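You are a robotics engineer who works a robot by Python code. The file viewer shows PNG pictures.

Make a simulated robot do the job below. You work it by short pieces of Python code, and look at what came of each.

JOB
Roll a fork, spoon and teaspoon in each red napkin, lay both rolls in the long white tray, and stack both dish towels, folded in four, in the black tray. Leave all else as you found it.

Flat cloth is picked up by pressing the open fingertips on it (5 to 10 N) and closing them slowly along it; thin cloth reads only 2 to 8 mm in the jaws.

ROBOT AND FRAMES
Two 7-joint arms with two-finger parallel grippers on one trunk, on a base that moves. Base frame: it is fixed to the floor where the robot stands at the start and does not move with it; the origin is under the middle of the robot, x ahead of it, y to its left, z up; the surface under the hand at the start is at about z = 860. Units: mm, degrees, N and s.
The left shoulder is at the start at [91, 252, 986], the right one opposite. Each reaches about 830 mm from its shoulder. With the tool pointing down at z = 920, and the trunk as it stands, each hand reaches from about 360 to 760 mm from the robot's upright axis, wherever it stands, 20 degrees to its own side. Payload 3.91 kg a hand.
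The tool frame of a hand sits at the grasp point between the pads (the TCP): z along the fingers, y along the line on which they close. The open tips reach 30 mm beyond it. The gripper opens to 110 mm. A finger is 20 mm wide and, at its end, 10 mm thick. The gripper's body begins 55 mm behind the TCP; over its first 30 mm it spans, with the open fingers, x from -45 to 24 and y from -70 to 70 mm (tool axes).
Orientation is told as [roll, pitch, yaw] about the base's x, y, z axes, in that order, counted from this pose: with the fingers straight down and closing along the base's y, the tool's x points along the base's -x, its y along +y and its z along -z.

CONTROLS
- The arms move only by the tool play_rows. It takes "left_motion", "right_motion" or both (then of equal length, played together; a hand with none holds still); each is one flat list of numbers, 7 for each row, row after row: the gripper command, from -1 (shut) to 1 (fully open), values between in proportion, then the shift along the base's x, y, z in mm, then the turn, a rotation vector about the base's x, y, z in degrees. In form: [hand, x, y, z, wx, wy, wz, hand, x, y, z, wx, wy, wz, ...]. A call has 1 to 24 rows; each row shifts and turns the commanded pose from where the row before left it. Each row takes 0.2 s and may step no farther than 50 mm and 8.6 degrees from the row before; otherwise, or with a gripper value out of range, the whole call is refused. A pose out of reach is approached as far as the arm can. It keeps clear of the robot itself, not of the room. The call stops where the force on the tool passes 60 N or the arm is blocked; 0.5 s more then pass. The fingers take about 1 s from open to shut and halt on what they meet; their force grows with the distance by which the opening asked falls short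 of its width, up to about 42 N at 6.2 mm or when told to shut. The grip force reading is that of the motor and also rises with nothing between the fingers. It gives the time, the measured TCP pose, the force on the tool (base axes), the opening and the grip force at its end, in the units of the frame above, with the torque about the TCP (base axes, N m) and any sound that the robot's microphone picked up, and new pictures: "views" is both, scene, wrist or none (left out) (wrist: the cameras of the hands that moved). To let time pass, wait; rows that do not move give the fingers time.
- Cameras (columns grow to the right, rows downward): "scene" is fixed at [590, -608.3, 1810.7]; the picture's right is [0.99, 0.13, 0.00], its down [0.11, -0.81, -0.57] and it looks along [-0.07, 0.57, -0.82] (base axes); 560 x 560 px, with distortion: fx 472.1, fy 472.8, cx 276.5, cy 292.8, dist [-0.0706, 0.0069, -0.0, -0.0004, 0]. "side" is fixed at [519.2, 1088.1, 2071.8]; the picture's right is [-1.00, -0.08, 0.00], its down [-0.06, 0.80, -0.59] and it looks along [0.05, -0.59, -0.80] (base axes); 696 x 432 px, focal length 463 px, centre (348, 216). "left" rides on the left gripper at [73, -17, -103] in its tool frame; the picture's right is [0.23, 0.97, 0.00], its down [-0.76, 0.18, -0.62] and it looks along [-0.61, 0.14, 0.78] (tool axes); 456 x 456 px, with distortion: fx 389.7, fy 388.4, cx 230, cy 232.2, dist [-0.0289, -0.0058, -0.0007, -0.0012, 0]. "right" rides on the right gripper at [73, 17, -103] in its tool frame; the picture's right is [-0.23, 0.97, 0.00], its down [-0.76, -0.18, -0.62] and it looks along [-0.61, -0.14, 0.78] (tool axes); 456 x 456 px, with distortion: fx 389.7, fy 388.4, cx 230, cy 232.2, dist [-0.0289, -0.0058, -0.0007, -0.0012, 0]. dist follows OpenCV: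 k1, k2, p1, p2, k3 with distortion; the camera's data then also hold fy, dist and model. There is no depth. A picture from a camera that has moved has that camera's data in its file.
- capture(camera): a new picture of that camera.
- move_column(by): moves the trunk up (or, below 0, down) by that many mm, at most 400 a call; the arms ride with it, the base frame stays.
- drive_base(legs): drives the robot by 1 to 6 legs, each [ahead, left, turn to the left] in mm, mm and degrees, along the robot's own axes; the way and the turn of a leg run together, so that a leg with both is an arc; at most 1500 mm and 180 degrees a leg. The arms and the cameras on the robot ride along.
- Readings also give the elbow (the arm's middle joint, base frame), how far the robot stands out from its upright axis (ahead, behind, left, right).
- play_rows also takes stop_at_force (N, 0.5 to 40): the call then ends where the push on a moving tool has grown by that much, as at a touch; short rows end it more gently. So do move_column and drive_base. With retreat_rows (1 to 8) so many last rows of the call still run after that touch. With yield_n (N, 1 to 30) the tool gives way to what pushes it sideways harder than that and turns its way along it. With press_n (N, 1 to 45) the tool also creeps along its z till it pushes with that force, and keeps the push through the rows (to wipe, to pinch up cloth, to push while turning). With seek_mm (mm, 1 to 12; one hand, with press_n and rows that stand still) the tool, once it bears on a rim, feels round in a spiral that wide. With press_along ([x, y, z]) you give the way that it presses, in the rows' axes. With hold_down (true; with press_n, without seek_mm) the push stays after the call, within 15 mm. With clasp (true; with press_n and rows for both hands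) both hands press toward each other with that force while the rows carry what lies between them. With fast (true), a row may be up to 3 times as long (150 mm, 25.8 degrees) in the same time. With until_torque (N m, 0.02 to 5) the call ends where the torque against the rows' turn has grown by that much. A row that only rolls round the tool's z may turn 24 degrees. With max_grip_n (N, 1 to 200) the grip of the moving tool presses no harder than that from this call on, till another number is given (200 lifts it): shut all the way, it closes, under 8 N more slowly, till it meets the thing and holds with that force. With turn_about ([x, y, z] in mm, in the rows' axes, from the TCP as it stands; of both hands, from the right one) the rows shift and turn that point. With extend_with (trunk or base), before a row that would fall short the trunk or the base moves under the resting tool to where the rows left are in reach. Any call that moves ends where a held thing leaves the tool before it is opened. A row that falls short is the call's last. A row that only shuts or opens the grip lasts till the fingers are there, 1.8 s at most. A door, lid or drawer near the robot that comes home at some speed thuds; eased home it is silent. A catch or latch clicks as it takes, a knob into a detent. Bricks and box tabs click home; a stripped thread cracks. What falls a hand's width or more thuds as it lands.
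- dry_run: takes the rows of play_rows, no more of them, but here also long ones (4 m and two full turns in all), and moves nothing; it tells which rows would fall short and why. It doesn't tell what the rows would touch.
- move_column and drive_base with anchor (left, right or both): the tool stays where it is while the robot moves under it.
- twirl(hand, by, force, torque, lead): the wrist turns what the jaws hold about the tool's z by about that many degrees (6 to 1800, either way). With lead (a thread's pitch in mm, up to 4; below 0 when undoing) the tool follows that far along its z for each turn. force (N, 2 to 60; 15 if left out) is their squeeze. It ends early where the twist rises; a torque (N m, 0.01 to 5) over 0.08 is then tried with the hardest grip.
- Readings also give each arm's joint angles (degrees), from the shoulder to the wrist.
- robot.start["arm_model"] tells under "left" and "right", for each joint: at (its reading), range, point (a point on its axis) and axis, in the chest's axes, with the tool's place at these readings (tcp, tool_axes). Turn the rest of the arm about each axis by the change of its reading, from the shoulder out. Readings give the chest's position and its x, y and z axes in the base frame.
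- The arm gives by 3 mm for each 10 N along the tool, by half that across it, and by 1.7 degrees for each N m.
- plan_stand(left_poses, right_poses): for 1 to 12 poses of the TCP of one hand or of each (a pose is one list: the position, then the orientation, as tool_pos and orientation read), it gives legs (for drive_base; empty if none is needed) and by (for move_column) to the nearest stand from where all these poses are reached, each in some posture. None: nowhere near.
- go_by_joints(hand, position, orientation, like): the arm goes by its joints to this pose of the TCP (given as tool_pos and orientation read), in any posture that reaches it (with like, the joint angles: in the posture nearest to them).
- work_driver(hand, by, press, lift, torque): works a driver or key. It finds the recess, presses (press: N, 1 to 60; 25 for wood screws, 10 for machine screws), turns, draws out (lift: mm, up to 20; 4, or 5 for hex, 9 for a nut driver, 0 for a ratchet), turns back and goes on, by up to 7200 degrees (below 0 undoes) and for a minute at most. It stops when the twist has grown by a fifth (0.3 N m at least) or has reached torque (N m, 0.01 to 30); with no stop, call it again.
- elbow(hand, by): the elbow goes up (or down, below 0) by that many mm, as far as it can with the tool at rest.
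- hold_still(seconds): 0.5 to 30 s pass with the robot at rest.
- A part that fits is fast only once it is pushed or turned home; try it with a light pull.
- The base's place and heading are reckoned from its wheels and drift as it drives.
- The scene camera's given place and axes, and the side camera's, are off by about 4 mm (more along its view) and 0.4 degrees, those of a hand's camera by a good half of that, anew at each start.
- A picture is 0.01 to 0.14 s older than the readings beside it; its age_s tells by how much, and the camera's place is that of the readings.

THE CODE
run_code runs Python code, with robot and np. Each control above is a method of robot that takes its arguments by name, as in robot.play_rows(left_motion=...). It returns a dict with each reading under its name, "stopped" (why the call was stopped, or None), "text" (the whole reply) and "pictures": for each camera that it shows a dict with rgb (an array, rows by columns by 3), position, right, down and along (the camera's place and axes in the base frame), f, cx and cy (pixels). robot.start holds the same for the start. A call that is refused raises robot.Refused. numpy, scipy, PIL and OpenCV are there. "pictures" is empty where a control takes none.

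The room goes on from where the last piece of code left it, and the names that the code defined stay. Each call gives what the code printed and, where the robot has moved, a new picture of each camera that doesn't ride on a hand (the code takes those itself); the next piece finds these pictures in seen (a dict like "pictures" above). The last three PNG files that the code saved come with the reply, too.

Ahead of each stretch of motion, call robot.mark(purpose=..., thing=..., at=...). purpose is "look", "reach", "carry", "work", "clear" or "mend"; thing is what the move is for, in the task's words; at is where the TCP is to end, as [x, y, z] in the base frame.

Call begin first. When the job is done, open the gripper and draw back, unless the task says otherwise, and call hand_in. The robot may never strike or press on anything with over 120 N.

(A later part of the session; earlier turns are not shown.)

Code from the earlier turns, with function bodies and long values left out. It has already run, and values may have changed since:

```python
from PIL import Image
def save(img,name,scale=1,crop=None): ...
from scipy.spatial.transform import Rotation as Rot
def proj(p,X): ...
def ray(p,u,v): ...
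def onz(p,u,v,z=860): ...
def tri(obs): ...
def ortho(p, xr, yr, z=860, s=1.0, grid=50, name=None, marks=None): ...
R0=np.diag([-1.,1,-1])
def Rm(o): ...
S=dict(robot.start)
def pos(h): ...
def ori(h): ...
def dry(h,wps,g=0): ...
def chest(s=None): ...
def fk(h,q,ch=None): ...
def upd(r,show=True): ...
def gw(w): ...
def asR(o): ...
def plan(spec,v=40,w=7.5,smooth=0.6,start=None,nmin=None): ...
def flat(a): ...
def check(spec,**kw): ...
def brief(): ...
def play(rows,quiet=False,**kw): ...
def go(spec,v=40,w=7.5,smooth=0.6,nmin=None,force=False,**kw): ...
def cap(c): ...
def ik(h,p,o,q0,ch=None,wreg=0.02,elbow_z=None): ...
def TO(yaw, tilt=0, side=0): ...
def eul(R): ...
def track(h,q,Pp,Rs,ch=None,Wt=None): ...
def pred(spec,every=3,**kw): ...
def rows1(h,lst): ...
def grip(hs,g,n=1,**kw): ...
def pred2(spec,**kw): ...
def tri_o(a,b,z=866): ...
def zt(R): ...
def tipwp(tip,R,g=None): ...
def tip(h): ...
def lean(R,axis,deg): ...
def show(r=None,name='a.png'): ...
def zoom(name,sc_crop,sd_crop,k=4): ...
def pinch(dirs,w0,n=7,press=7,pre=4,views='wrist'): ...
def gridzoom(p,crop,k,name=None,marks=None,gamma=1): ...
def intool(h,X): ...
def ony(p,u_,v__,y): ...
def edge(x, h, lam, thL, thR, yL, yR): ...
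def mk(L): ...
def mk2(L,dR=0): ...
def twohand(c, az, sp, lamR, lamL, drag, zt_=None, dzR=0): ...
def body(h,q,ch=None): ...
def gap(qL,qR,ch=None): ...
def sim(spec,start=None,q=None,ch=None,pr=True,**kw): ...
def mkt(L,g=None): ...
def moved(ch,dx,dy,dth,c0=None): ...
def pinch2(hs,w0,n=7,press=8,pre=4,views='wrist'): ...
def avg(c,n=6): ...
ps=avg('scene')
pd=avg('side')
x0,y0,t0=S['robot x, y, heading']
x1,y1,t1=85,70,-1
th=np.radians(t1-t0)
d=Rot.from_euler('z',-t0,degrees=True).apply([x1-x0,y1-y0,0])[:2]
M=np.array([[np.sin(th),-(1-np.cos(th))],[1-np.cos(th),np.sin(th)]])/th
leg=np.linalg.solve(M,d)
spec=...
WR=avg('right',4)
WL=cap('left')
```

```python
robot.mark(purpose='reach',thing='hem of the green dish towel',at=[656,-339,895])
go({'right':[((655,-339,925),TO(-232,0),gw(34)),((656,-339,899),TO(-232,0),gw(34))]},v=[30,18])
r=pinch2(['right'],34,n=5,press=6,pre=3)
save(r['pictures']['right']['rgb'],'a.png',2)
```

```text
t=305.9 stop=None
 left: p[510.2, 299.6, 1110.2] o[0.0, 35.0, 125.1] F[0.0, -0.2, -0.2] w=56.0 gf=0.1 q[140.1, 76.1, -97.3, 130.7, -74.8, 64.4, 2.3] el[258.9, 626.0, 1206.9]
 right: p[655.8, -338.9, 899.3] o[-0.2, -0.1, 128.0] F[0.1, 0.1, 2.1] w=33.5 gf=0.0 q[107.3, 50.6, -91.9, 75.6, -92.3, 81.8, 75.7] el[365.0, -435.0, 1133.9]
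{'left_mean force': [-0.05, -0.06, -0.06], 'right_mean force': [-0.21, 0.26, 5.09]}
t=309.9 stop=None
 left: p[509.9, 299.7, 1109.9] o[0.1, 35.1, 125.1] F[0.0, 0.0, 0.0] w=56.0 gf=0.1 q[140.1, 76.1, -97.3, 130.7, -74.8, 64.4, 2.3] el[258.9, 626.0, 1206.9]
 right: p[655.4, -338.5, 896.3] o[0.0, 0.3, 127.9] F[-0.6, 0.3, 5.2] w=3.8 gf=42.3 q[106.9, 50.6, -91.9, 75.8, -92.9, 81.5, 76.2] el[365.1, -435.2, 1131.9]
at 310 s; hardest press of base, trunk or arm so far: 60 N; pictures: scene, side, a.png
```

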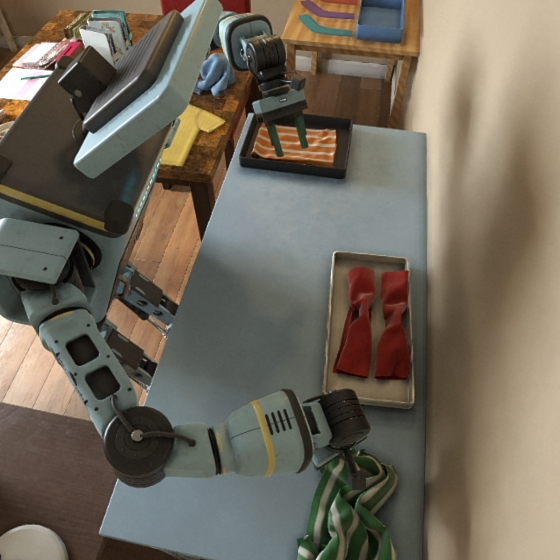

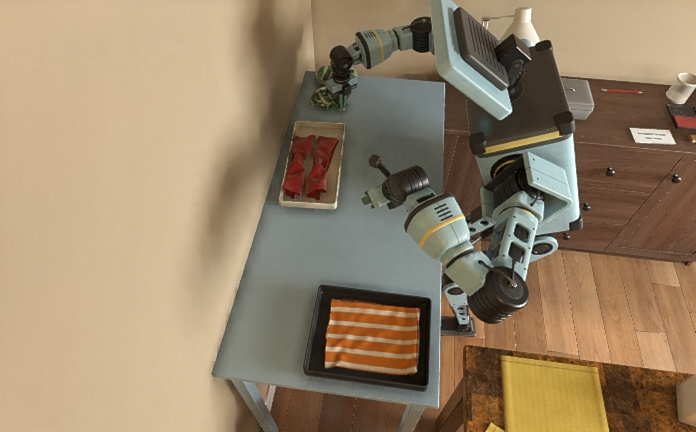

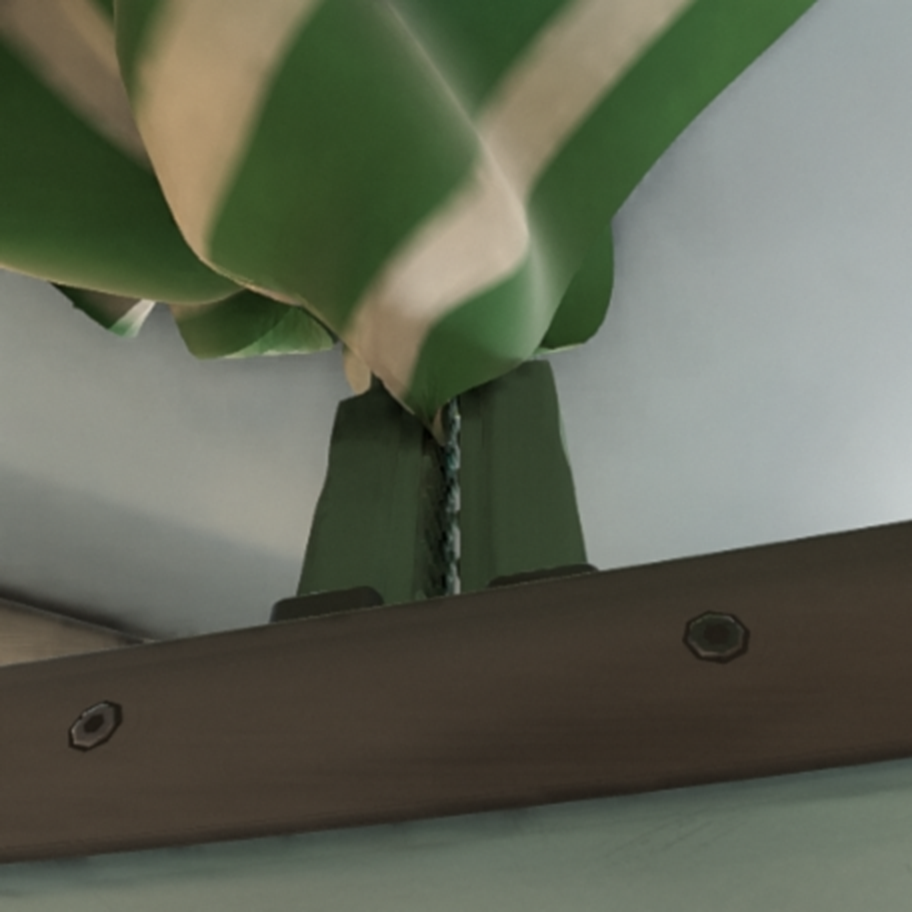

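```python
spec={'right':[((615,-345,1080),TO(-200,-10),-1),((550,-290,1290),TO(-140,-50),-1),((515,-170,1420),TO(-100,-78),-1),((510,-40,1450),TO(-90,-85),-1)],
      'left':[((510,296,1120),TO(118,-45),gw(56)),((510,290,1135),TO(108,-60),gw(56)),((510,285,1150),TO(98,-72),gw(56)),((510,280,1160),TO(90,-80),gw(56))]}
pred2(spec); print(check(spec))
```

```text
right az -73 -41 lamp 145 minelz 1132 margins [36. 66. 55. 36. 70. 19. 96.] end [129.  43. -55.  94. -35.  55. -25.] [ 381. -405. 1248.] maxerr 0.2
left az 71 78 lamp 739 minelz 1174 margins [30. 63. 50. 13. 89. 51. 94.] end [122.  79. -94. 116. -12.  53. -78.] [ 250.  632. 1174.] maxerr 0.3
every row is in reach
at 310 s; hardest press of base, trunk or arm so far: 60 N; pictures: scene, side
```

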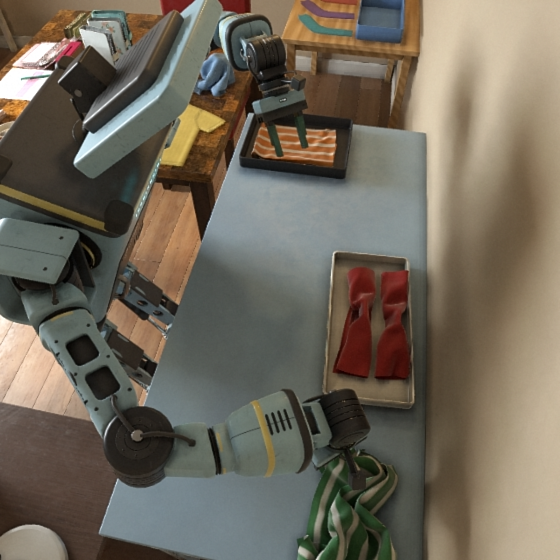

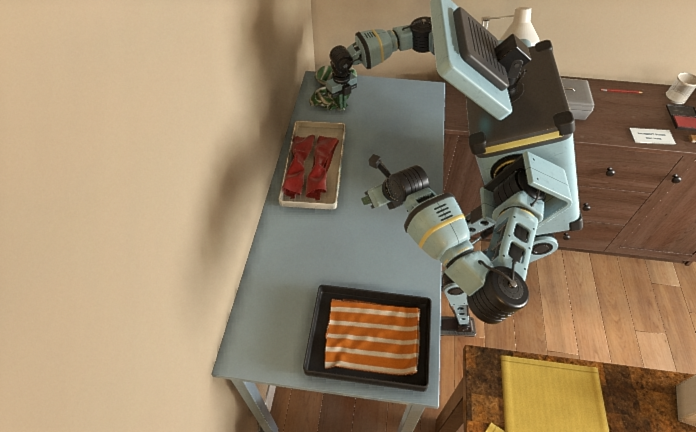

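```python
spec['right']=[((625,-340,1080),TO(-195,-5),-1),((572,-270,1285),TO(-125,-35),-1),((535,-150,1410),TO(-95,-68),-1),((510,-40,1450),TO(-90,-85),-1)]
pred2(spec)
robot.mark(purpose='work',thing='green dish towel: lift it so that it hangs out',at=[510,-40,1450])
r=go(spec,v=35,w=8)
r=upd(robot.hold_still(seconds=2.5),False)
WL,WR=show(); a,b=zoom('z.png',(150,100,400,450),(290,40,480,260),k=3)
```

```text
right az -61 -40 lamp 182 minelz 1132 margins [36. 64. 55. 48. 71. 17. 96.] end [126.  41. -50.  94. -39.  57. -22.] [ 390. -398. 1238.] maxerr 0.2
left az 71 78 lamp 739 minelz 1174 margins [30. 63. 50. 13. 89. 51. 94.] end [122.  79. -94. 116. -12.  53. -78.] [ 250.  632. 1174.] maxerr 0.3
t=316.0 stop=None
 left: p[510.2, 280.7, 1159.9] o[0.4, 80.2, 90.6] F[-0.3, -0.2, -1.0] w=56.0 gf=0.1 q[120.0, 79.5, -91.3, 116.0, -12.1, 53.3, -77.9] el[249.0, 633.0, 1172.2]
 right: p[510.4, -40.6, 1447.5] o[-1.0, 84.7, -91.0] F[-0.1, -2.5, -0.9] w=2.8 gf=41.8 q[125.5, 40.8, -48.8, 94.1, -40.0, 57.6, -21.8] el[391.2, -398.1, 1235.1]
at 320 s; hardest press of base, trunk or arm so far: 60 N; pictures: scene, side, a.png, z.png
```

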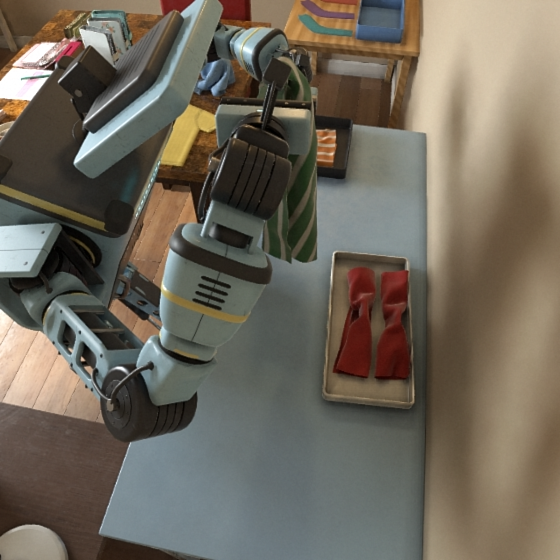

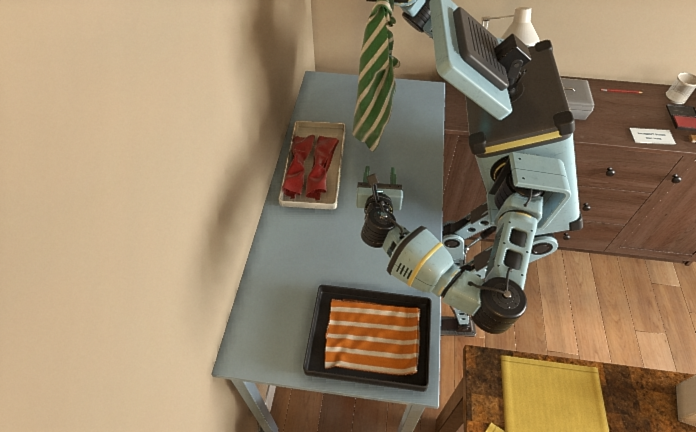

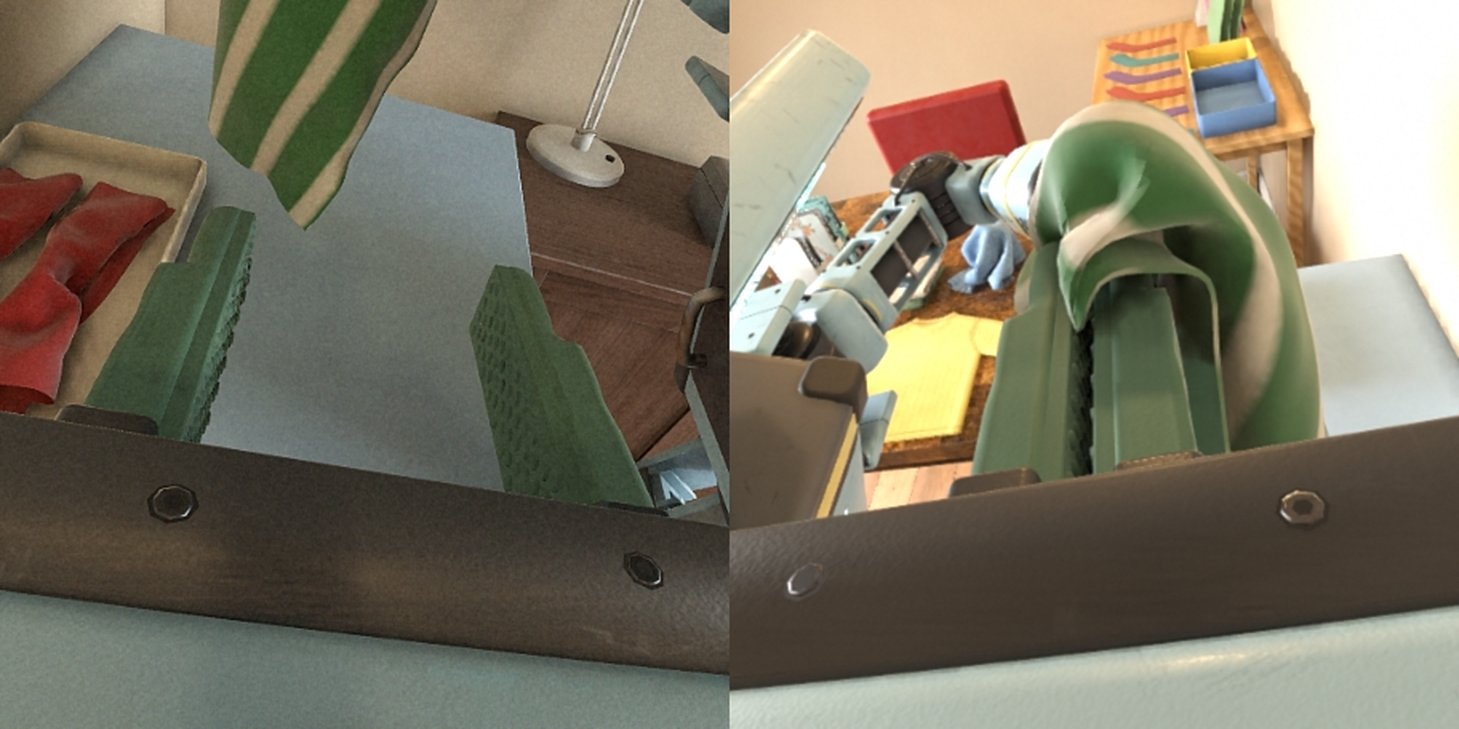

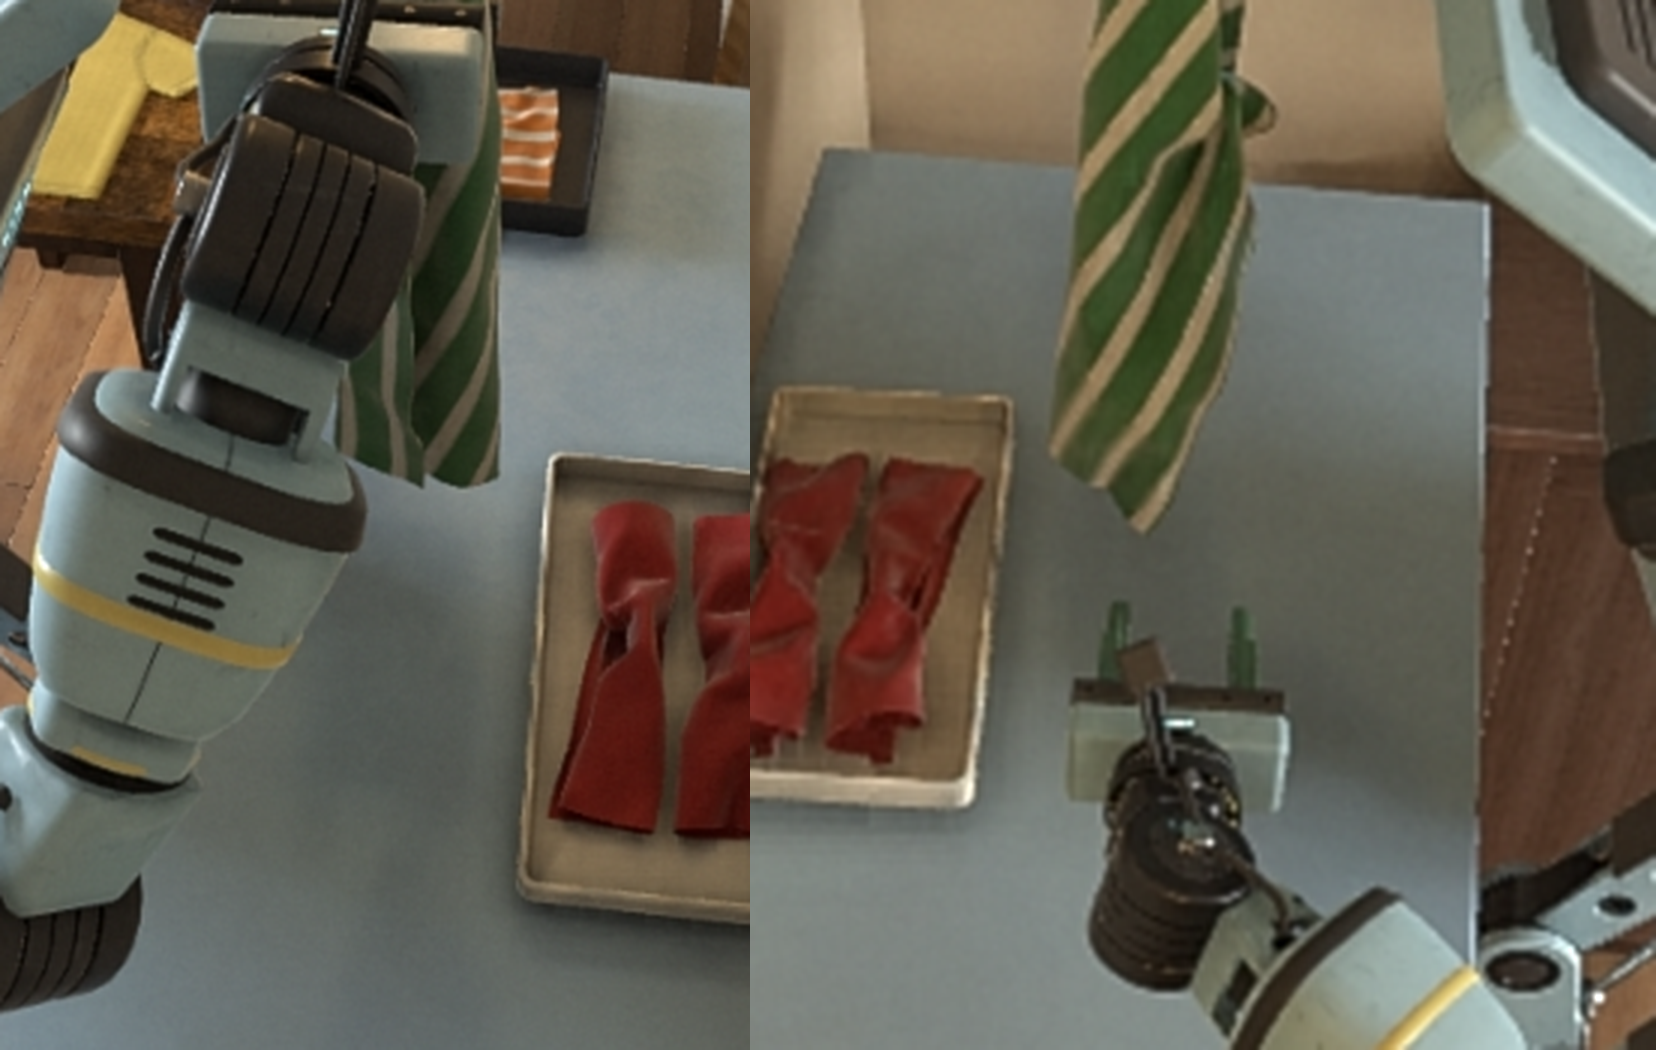

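```python
WL=avg('left',3); ps=avg('scene',3); pd=avg('side',3)
A=gridzoom(WL,(110,0,290,160),6,gamma=0.7); B=gridzoom(pd,(345,70,410,160),960/90,gamma=0.7); C=gridzoom(ps,(255,170,330,275),960/105,gamma=0.7)
h=min(x.shape[0] for x in (A,B,C)); Image.fromarray(A).save('g1.png'); Image.fromarray(np.hstack([B[:h],C[:h]])).save('g2.png')
gridzoom(pd,(345,0,420,100),10,'g3.png',gamma=0.7);
```

```text
at 321 s; hardest press of base, trunk or arm so far: 60 N; pictures: g1.png, g2.png, g3.png
```

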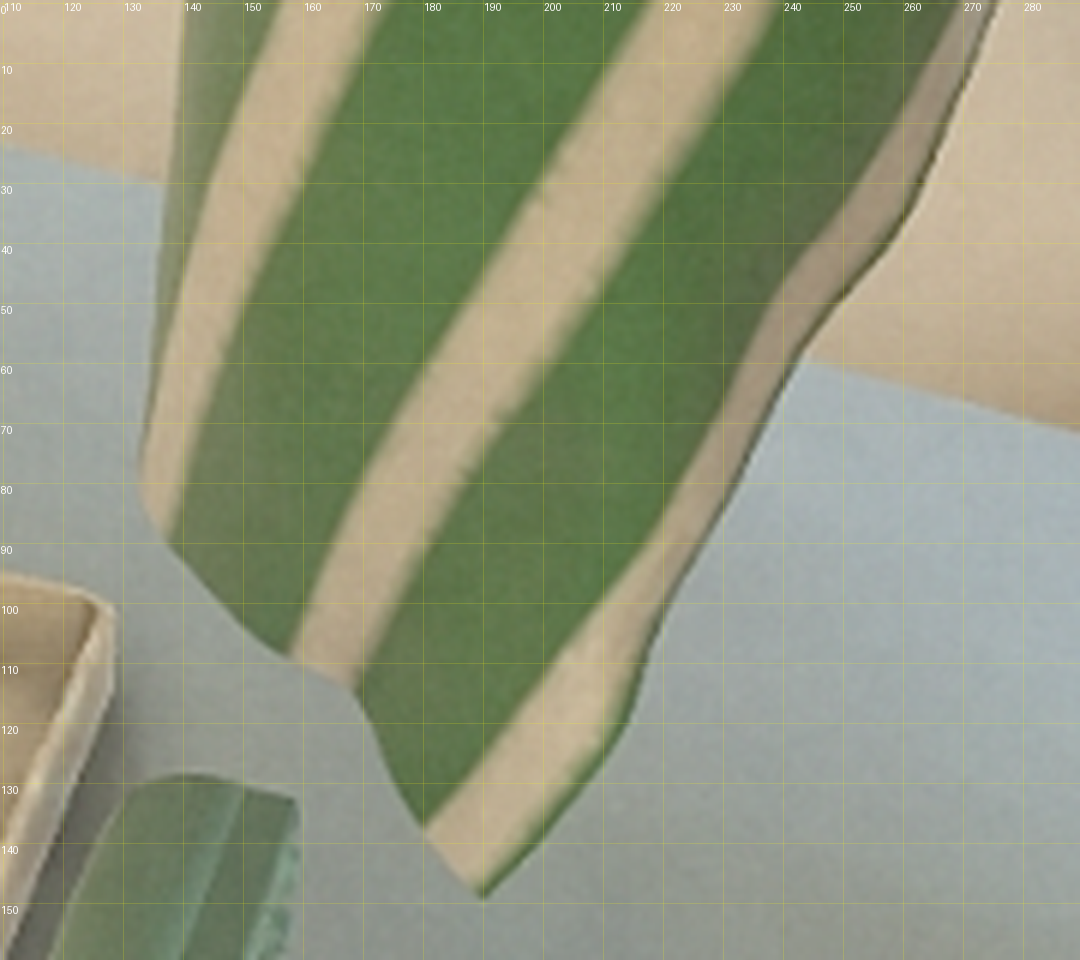

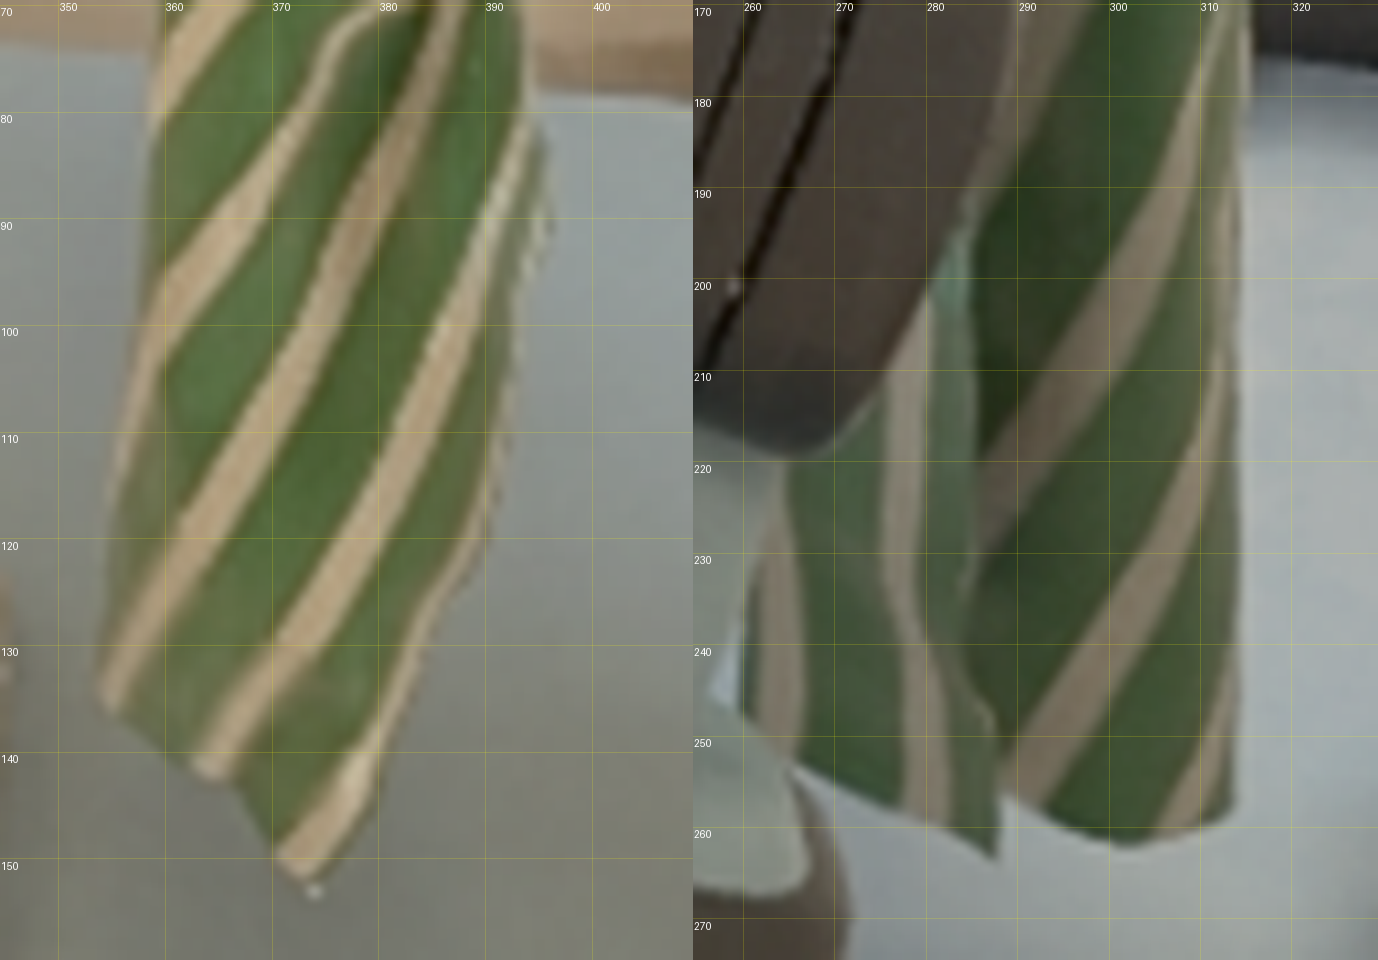

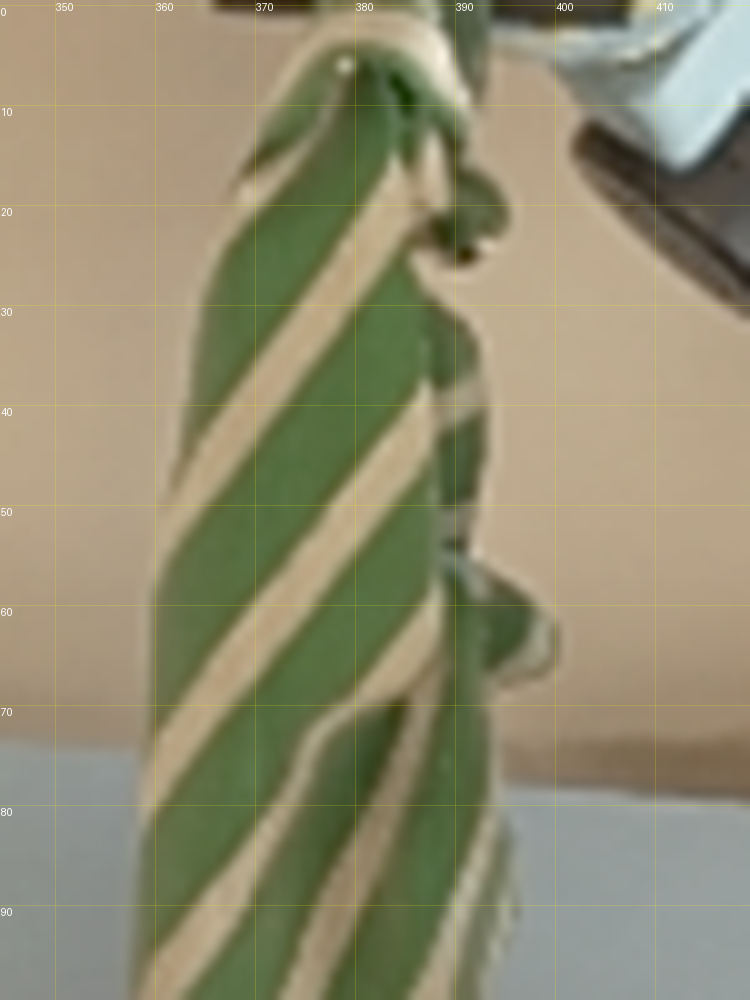

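```python
T=tip('right'); print('tip',T)
C1,e=tri([(WL,190,149),(pd,373,152.5)]); print('diag',C1.round(0),np.round(e,1),np.linalg.norm(C1-T))
for nm,a,b in [('s2 end',(162,111),(364,142)),('s3 end',(134,86),(355,136)),('hem1',(214,120),(379.5,143.5)),('hem2',(261,35),(390,120))]:
    X,e=tri([(WL,*a),(pd,*b)]); print(nm,X.round(0),np.round(e,1),'scene',proj(ps,X).round(0))
print('diag in scene',proj(ps,C1))
for y in (-90,-70,-50,-30,-10): 
    X=ony(ps,288,263,y); print(y,X.round(0),round(np.linalg.norm(X-T)),'side',proj(pd,X).round(0),'left',proj(WL,X).round(0))
```

```text
tip [ 509.79767672  -11.13310051 1444.1771806 ]
diag [ 524.   44. 1006.] [2.9 2.9] 442.22882465001993
s2 end [ 555.   32. 1036.] [4.6 4.6] scene [300. 255.]
s3 end [ 585.   26. 1053.] [4.8 4.8] scene [314. 253.]
hem1 [ 505.   35. 1038.] [3.5 3.5] scene [277. 251.]
hem2 [ 480.   13. 1119.] [4.7 4.7] scene [262. 232.]
diag in scene [285.32603884 258.09725058]
-90 [ 542.  -90. 1158.] 299 side [370.  86.] left [214. -61.]
-70 [ 540.  -70. 1133.] 318 side [370.  97.] left [210. -26.]
-50 [ 539.  -50. 1108.] 340 side [370. 108.] left [204.   8.]
-30 [ 537.  -30. 1083.] 363 side [370. 118.] left [200.  41.]
-10 [ 535.  -10. 1057.] 388 side [370. 129.] left [196.  75.]
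at 321 s; hardest press of base, trunk or arm so far: 60 N; pictures: none, as the robot has not moved
```

```python
RR=TO(-128,-85); RL=TO(135,-86)
tl=np.array([572,52,1036])-95*zt(RL)
spec={'right':[tipwp((528,15,1455),RR,-1)],'left':[tipwp(tl,RL,gw(56))]}
sim(spec,v=25,w=3.5); pred2(spec)
robot.mark(purpose='reach',thing='hanging corner of the green dish towel',at=[560,65,1035])
r=go(spec,v=25,w=3.5)
r=upd(robot.hold_still(seconds=2.5),False)
WL=cap('left'); ps=cap('scene'); pd=cap('side')
gridzoom(WL,(0,0,456,456),2.2,'g1.png',gamma=0.8)
B=gridzoom(pd,(320,80,420,190),960/110,gamma=0.7); C=gridzoom(ps,(255,170,350,290),960/120,gamma=0.7); Image.fromarray(np.hstack([B[:959],C[:959]])).save('g2.png')
```

```text
right margins [ 17.  64.  72.  31.  75.  57. 132.] end [153.  47. -75. 113. -89.  40.  40.] el [ 321. -419. 1326.] minelz 1235 err 0.3
  left margins [ 50.  65.  44.   0. 137.  62.  87.] end [  99.   60. -103.  144.  -27.  -49.  -85.] el [ 342.  581. 1105.] minelz 1105 err 50.1
  gap min 358 end 368 rows 14
right az -51 -39 lamp 205 minelz 1235 margins [ 17.  64.  71.  31.  75.  57. 132.] end [153.  47. -76. 113. -89.  40.  40.] [ 321. -419. 1326.] maxerr 0.1
left az 55 75 lamp 739 minelz 1105 margins [ 50.  65.  44.   0. 137.  62.  87.] end [  99.   60. -103.  144.  -27.  -49.  -85.] [ 342.  581. 1105.] maxerr 50.1
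Traceback (most recent call last):
  File "code114", line 6, in <module>
    r=go(spec,v=25,w=3.5)
  File "code6", line 66, in go
    if 'every row is in reach' not in t or 'short' in t: raise RuntimeError(t)
                                                         ^^^^^^^^^^^^^^^^^^^^^
RuntimeError: left hand would fall short: row 10, 11, 12, 13, 14 (row 10: joint 4 at its end (1 is at the shoulder); short by 10.0 mm and 2.0 degrees; the last pose is in reach with the trunk moved by 50.0 mm; with extend_with the robot looks for a place from which the rows are in reach)
at 321 s; hardest press of base, trunk or arm so far: 60 N; pictures: scene, side
```

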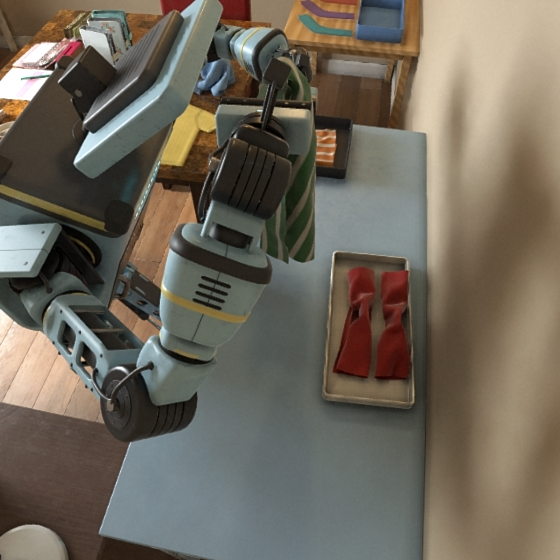

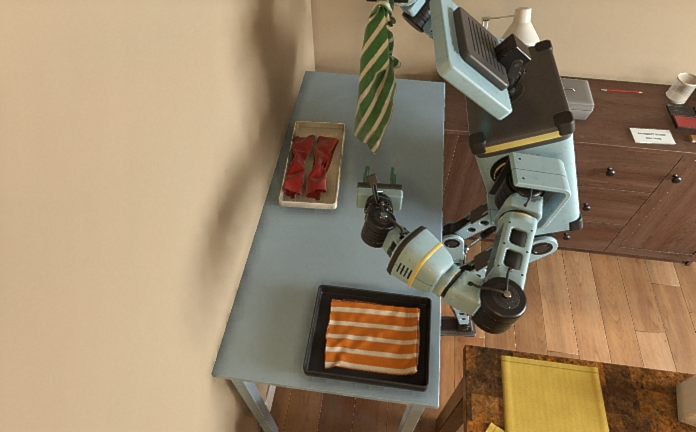

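```python
RR=TO(-142,-85); RL=TO(122,-86)
tl=np.array([590,-30,1038])-95*zt(RL)
spec={'right':[tipwp((538,-52,1455),RR,-1)],'left':[tipwp(tl,RL,gw(56))]}
sim(spec,v=25,w=4); pred2(spec); print(check(spec,v=25,w=4))
```

```text
right margins [ 14.  64.  72.  27.  66.  57. 123.] end [156.  53. -75. 117. -98.  51.  49.] el [ 295. -443. 1317.] minelz 1235 err 0.2
  left margins [ 50.  67.  51.   8. 143.  62.  86.] end [ 99.  49. -96. 135. -21. -31. -86.] el [ 388.  541. 1099.] minelz 1099 err 0.1
  gap min 345 end 345 rows 14
right az -58 -39 lamp 188 minelz 1235 margins [ 14.  64.  72.  27.  66.  57. 123.] end [156.  53. -75. 117. -98.  51.  49.] [ 295. -443. 1317.] maxerr 0.2
left az 44 73 lamp 739 minelz 1099 margins [ 50.  67.  51.   8. 143.  62.  86.] end [ 99.  49. -96. 135. -21. -31. -86.] [ 388.  541. 1099.] maxerr 0.3
every row is in reach
at 321 s; hardest press of base, trunk or arm so far: 60 N; pictures: scene, side
```

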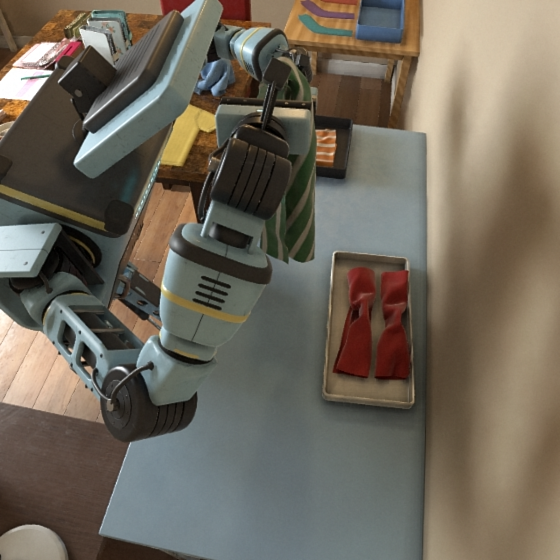

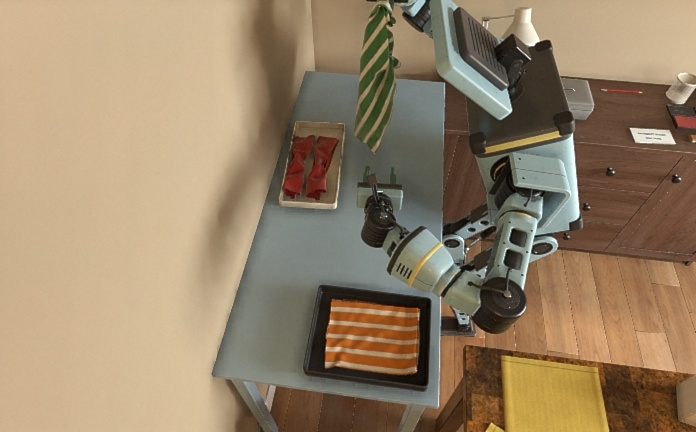

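```python
robot.mark(purpose='reach',thing='hanging corner of the green dish towel',at=[575,-5,1038])
r=go(spec,v=25,w=4)
r=upd(robot.hold_still(seconds=2.5),False)
WL=cap('left'); ps=cap('scene'); pd=cap('side')
gridzoom(WL,(0,0,456,456),2.2,'g1.png',gamma=0.8)
B=gridzoom(pd,(310,60,410,170),960/110,gamma=0.7); C=gridzoom(ps,(255,180,360,300),960/120,gamma=0.7); Image.fromarray(np.hstack([B[:959],C[:959]])).save('g2.png')
```

```text
t=324.6 stop=None
 left: p[523.0, 74.7, 1047.4] o[-2.1, 86.0, 119.6] F[0.0, 0.3, 0.5] w=56.0 gf=0.0 q[98.5, 49.4, -95.4, 135.0, -19.8, -29.9, -87.5] el[387.1, 540.9, 1096.0]
 right: p[514.4, -70.0, 1458.5] o[1.9, 85.2, -140.0] F[-0.1, 0.0, -1.0] w=2.5 gf=42.4 q[153.4, 52.6, -72.2, 117.3, -99.0, 51.7, 49.0] el[301.0, -442.0, 1313.0]
at 327 s; hardest press of base, trunk or arm so far: 60 N; pictures: scene, side, g1.png, g2.png
```

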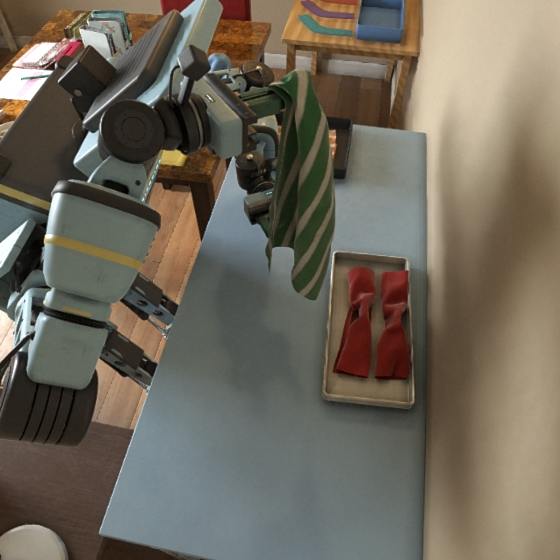

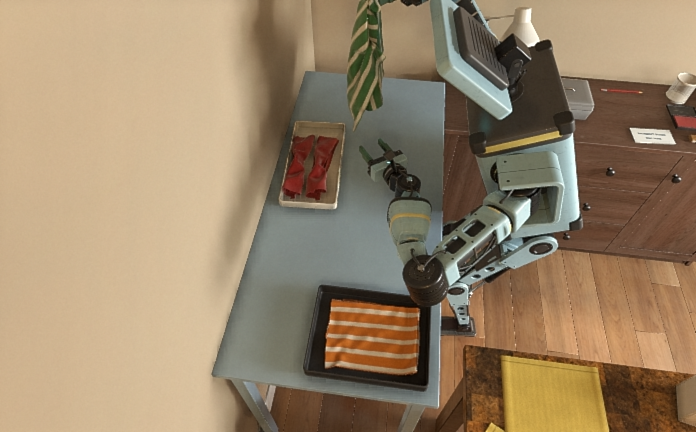

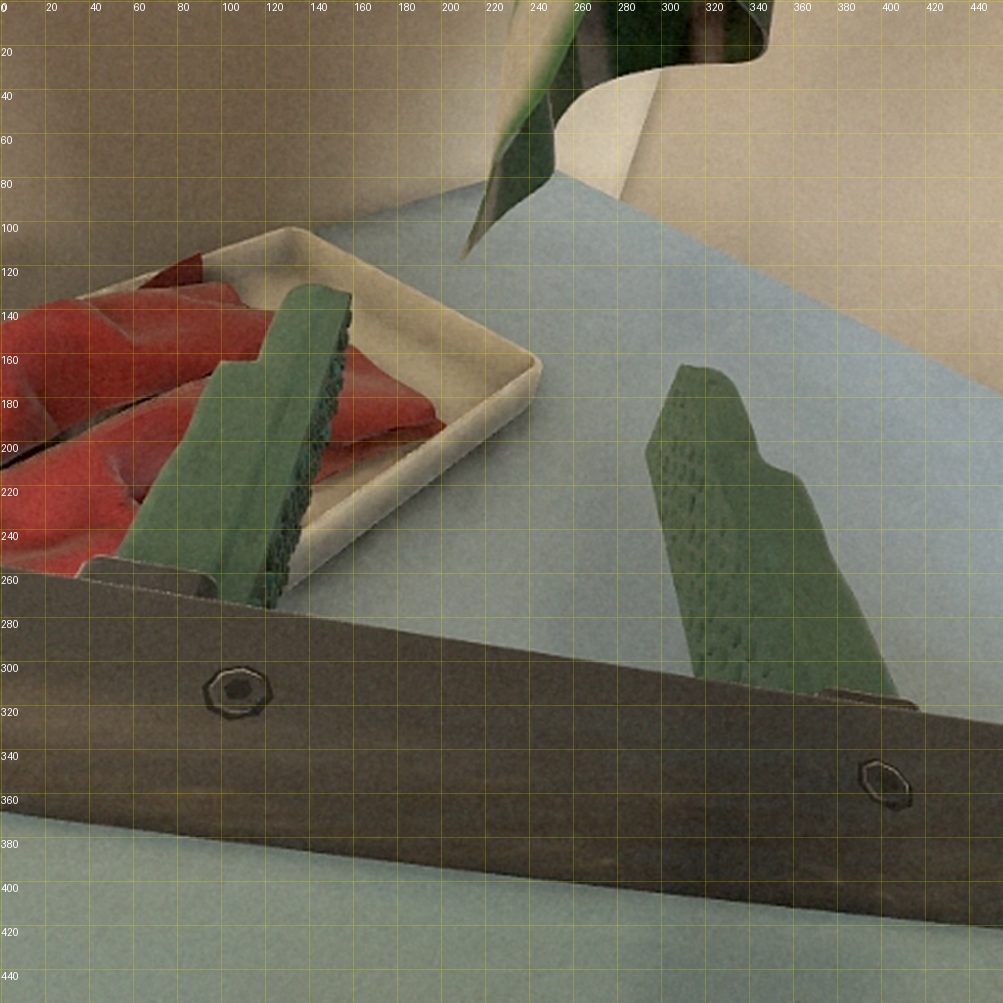

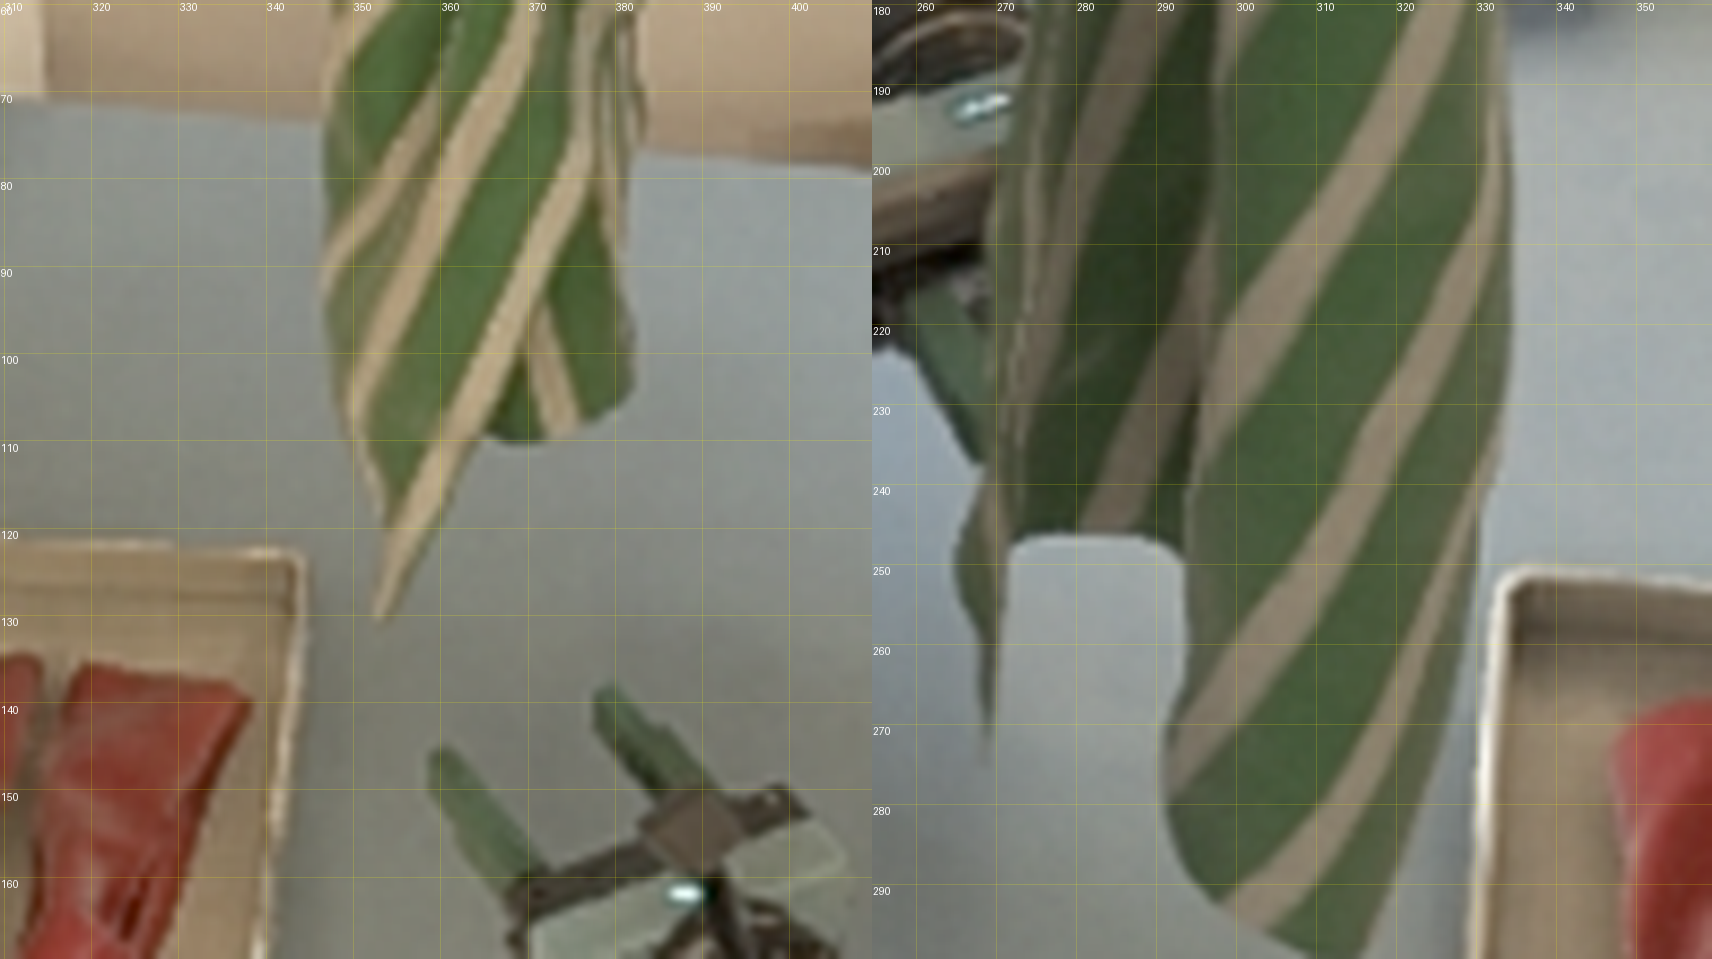

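```python
def lowest(p,box):
    im=p['rgb'][box[1]:box[3],box[0]:box[2]].astype(int)
    m=(im[...,1]-im[...,2]>6)&(im[...,0]-im[...,2]>-2)
    ys,xs=np.nonzero(m); i=ys.argmax(); return xs[i]+box[0],ys[i]+box[1]
import time
for i in range(4):
    W=cap('left'); print(lowest(W,(190,60,260,122))); time.sleep(0.3)
pd=cap('side'); ps=cap('scene'); WL=W
A=gridzoom(WL,(170,0,290,140),7,gamma=0.7); B=gridzoom(pd,(335,85,385,140),980/55,gamma=0.7); Image.fromarray(np.hstack([A[:979],B[:979]])).save('g1.png')
C,e=tri([(WL,209,118),(pd,353,131)]); print(C,e,intool('left',C),proj(ps,C), np.linalg.norm(C-tip('right')))
```

```text
(np.int64(190), np.int64(121))
(np.int64(190), np.int64(121))
(np.int64(190), np.int64(121))
(np.int64(190), np.int64(121))
[ 591.94353962  -26.38436928 1022.28978334] [4.08248369614676, 4.08248369614665] [-16.1  -5.5 123.9] [314.14863141 282.65016313] 437.21923017317835
at 327 s; hardest press of base, trunk or arm so far: 60 N; pictures: g1.png
```

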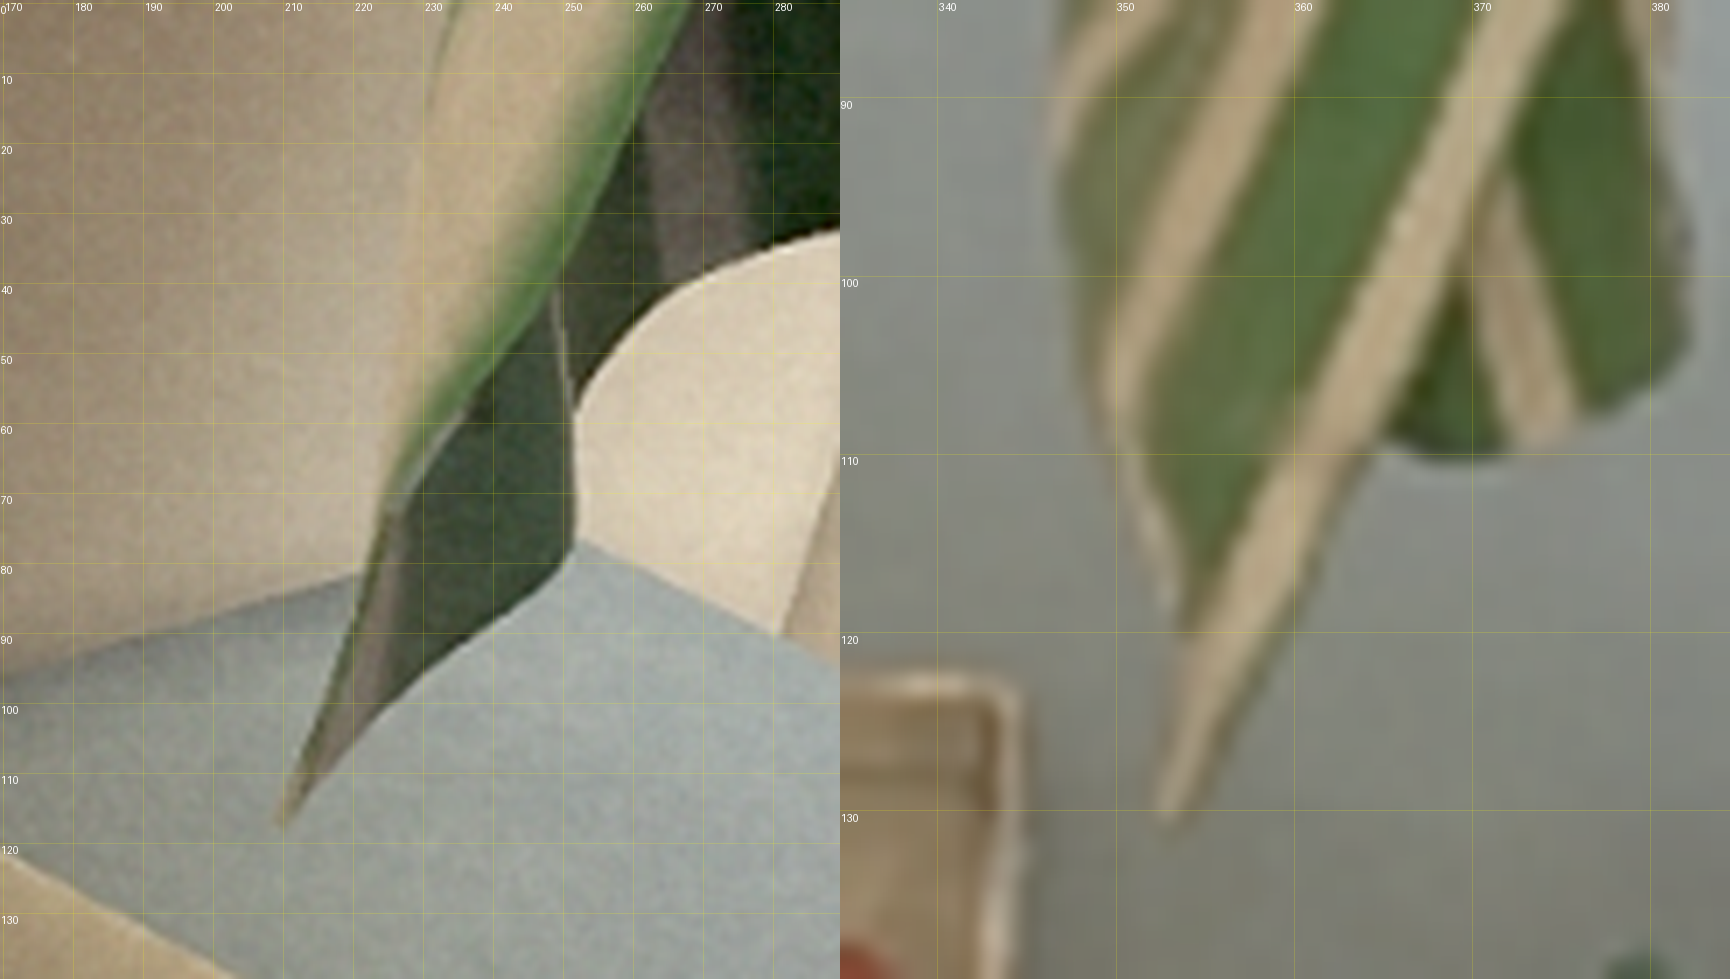

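```python
TL=Rm(ori('left')).as_matrix()@R0
WL0=WL
p=pos('left')+TL@np.array([5,-3,104])
r=go({'left':[(p,Rm(ori('left')),gw(48))]},v=25,views='wrist')
WL=r['pictures']['left']; gridzoom(WL,(80,0,400,320),3.2,'g1.png',gamma=0.7)
pd=cap('side'); gridzoom(pd,(325,85,395,160),12,'g2.png',gamma=0.7);
```

```text
t=328.6 stop=None
 left: p[581.0, -12.4, 1045.0] o[-3.2, 86.0, 118.3] F[-0.1, 0.0, 0.4] w=49.0 gf=0.0 q[100.7, 31.4, -94.5, 117.6, -15.8, -30.1, -87.6] el[446.2, 454.0, 1091.9]
 right: p[514.5, -70.0, 1458.1] o[2.0, 85.1, -139.8] F[0.0, -0.1, -1.2] w=2.5 gf=41.6 q[153.4, 52.6, -72.2, 117.3, -98.9, 51.6, 48.8] el[301.0, -442.0, 1313.0]
at 329 s; hardest press of base, trunk or arm so far: 60 N; pictures: scene, side, g1.png, g2.png
```

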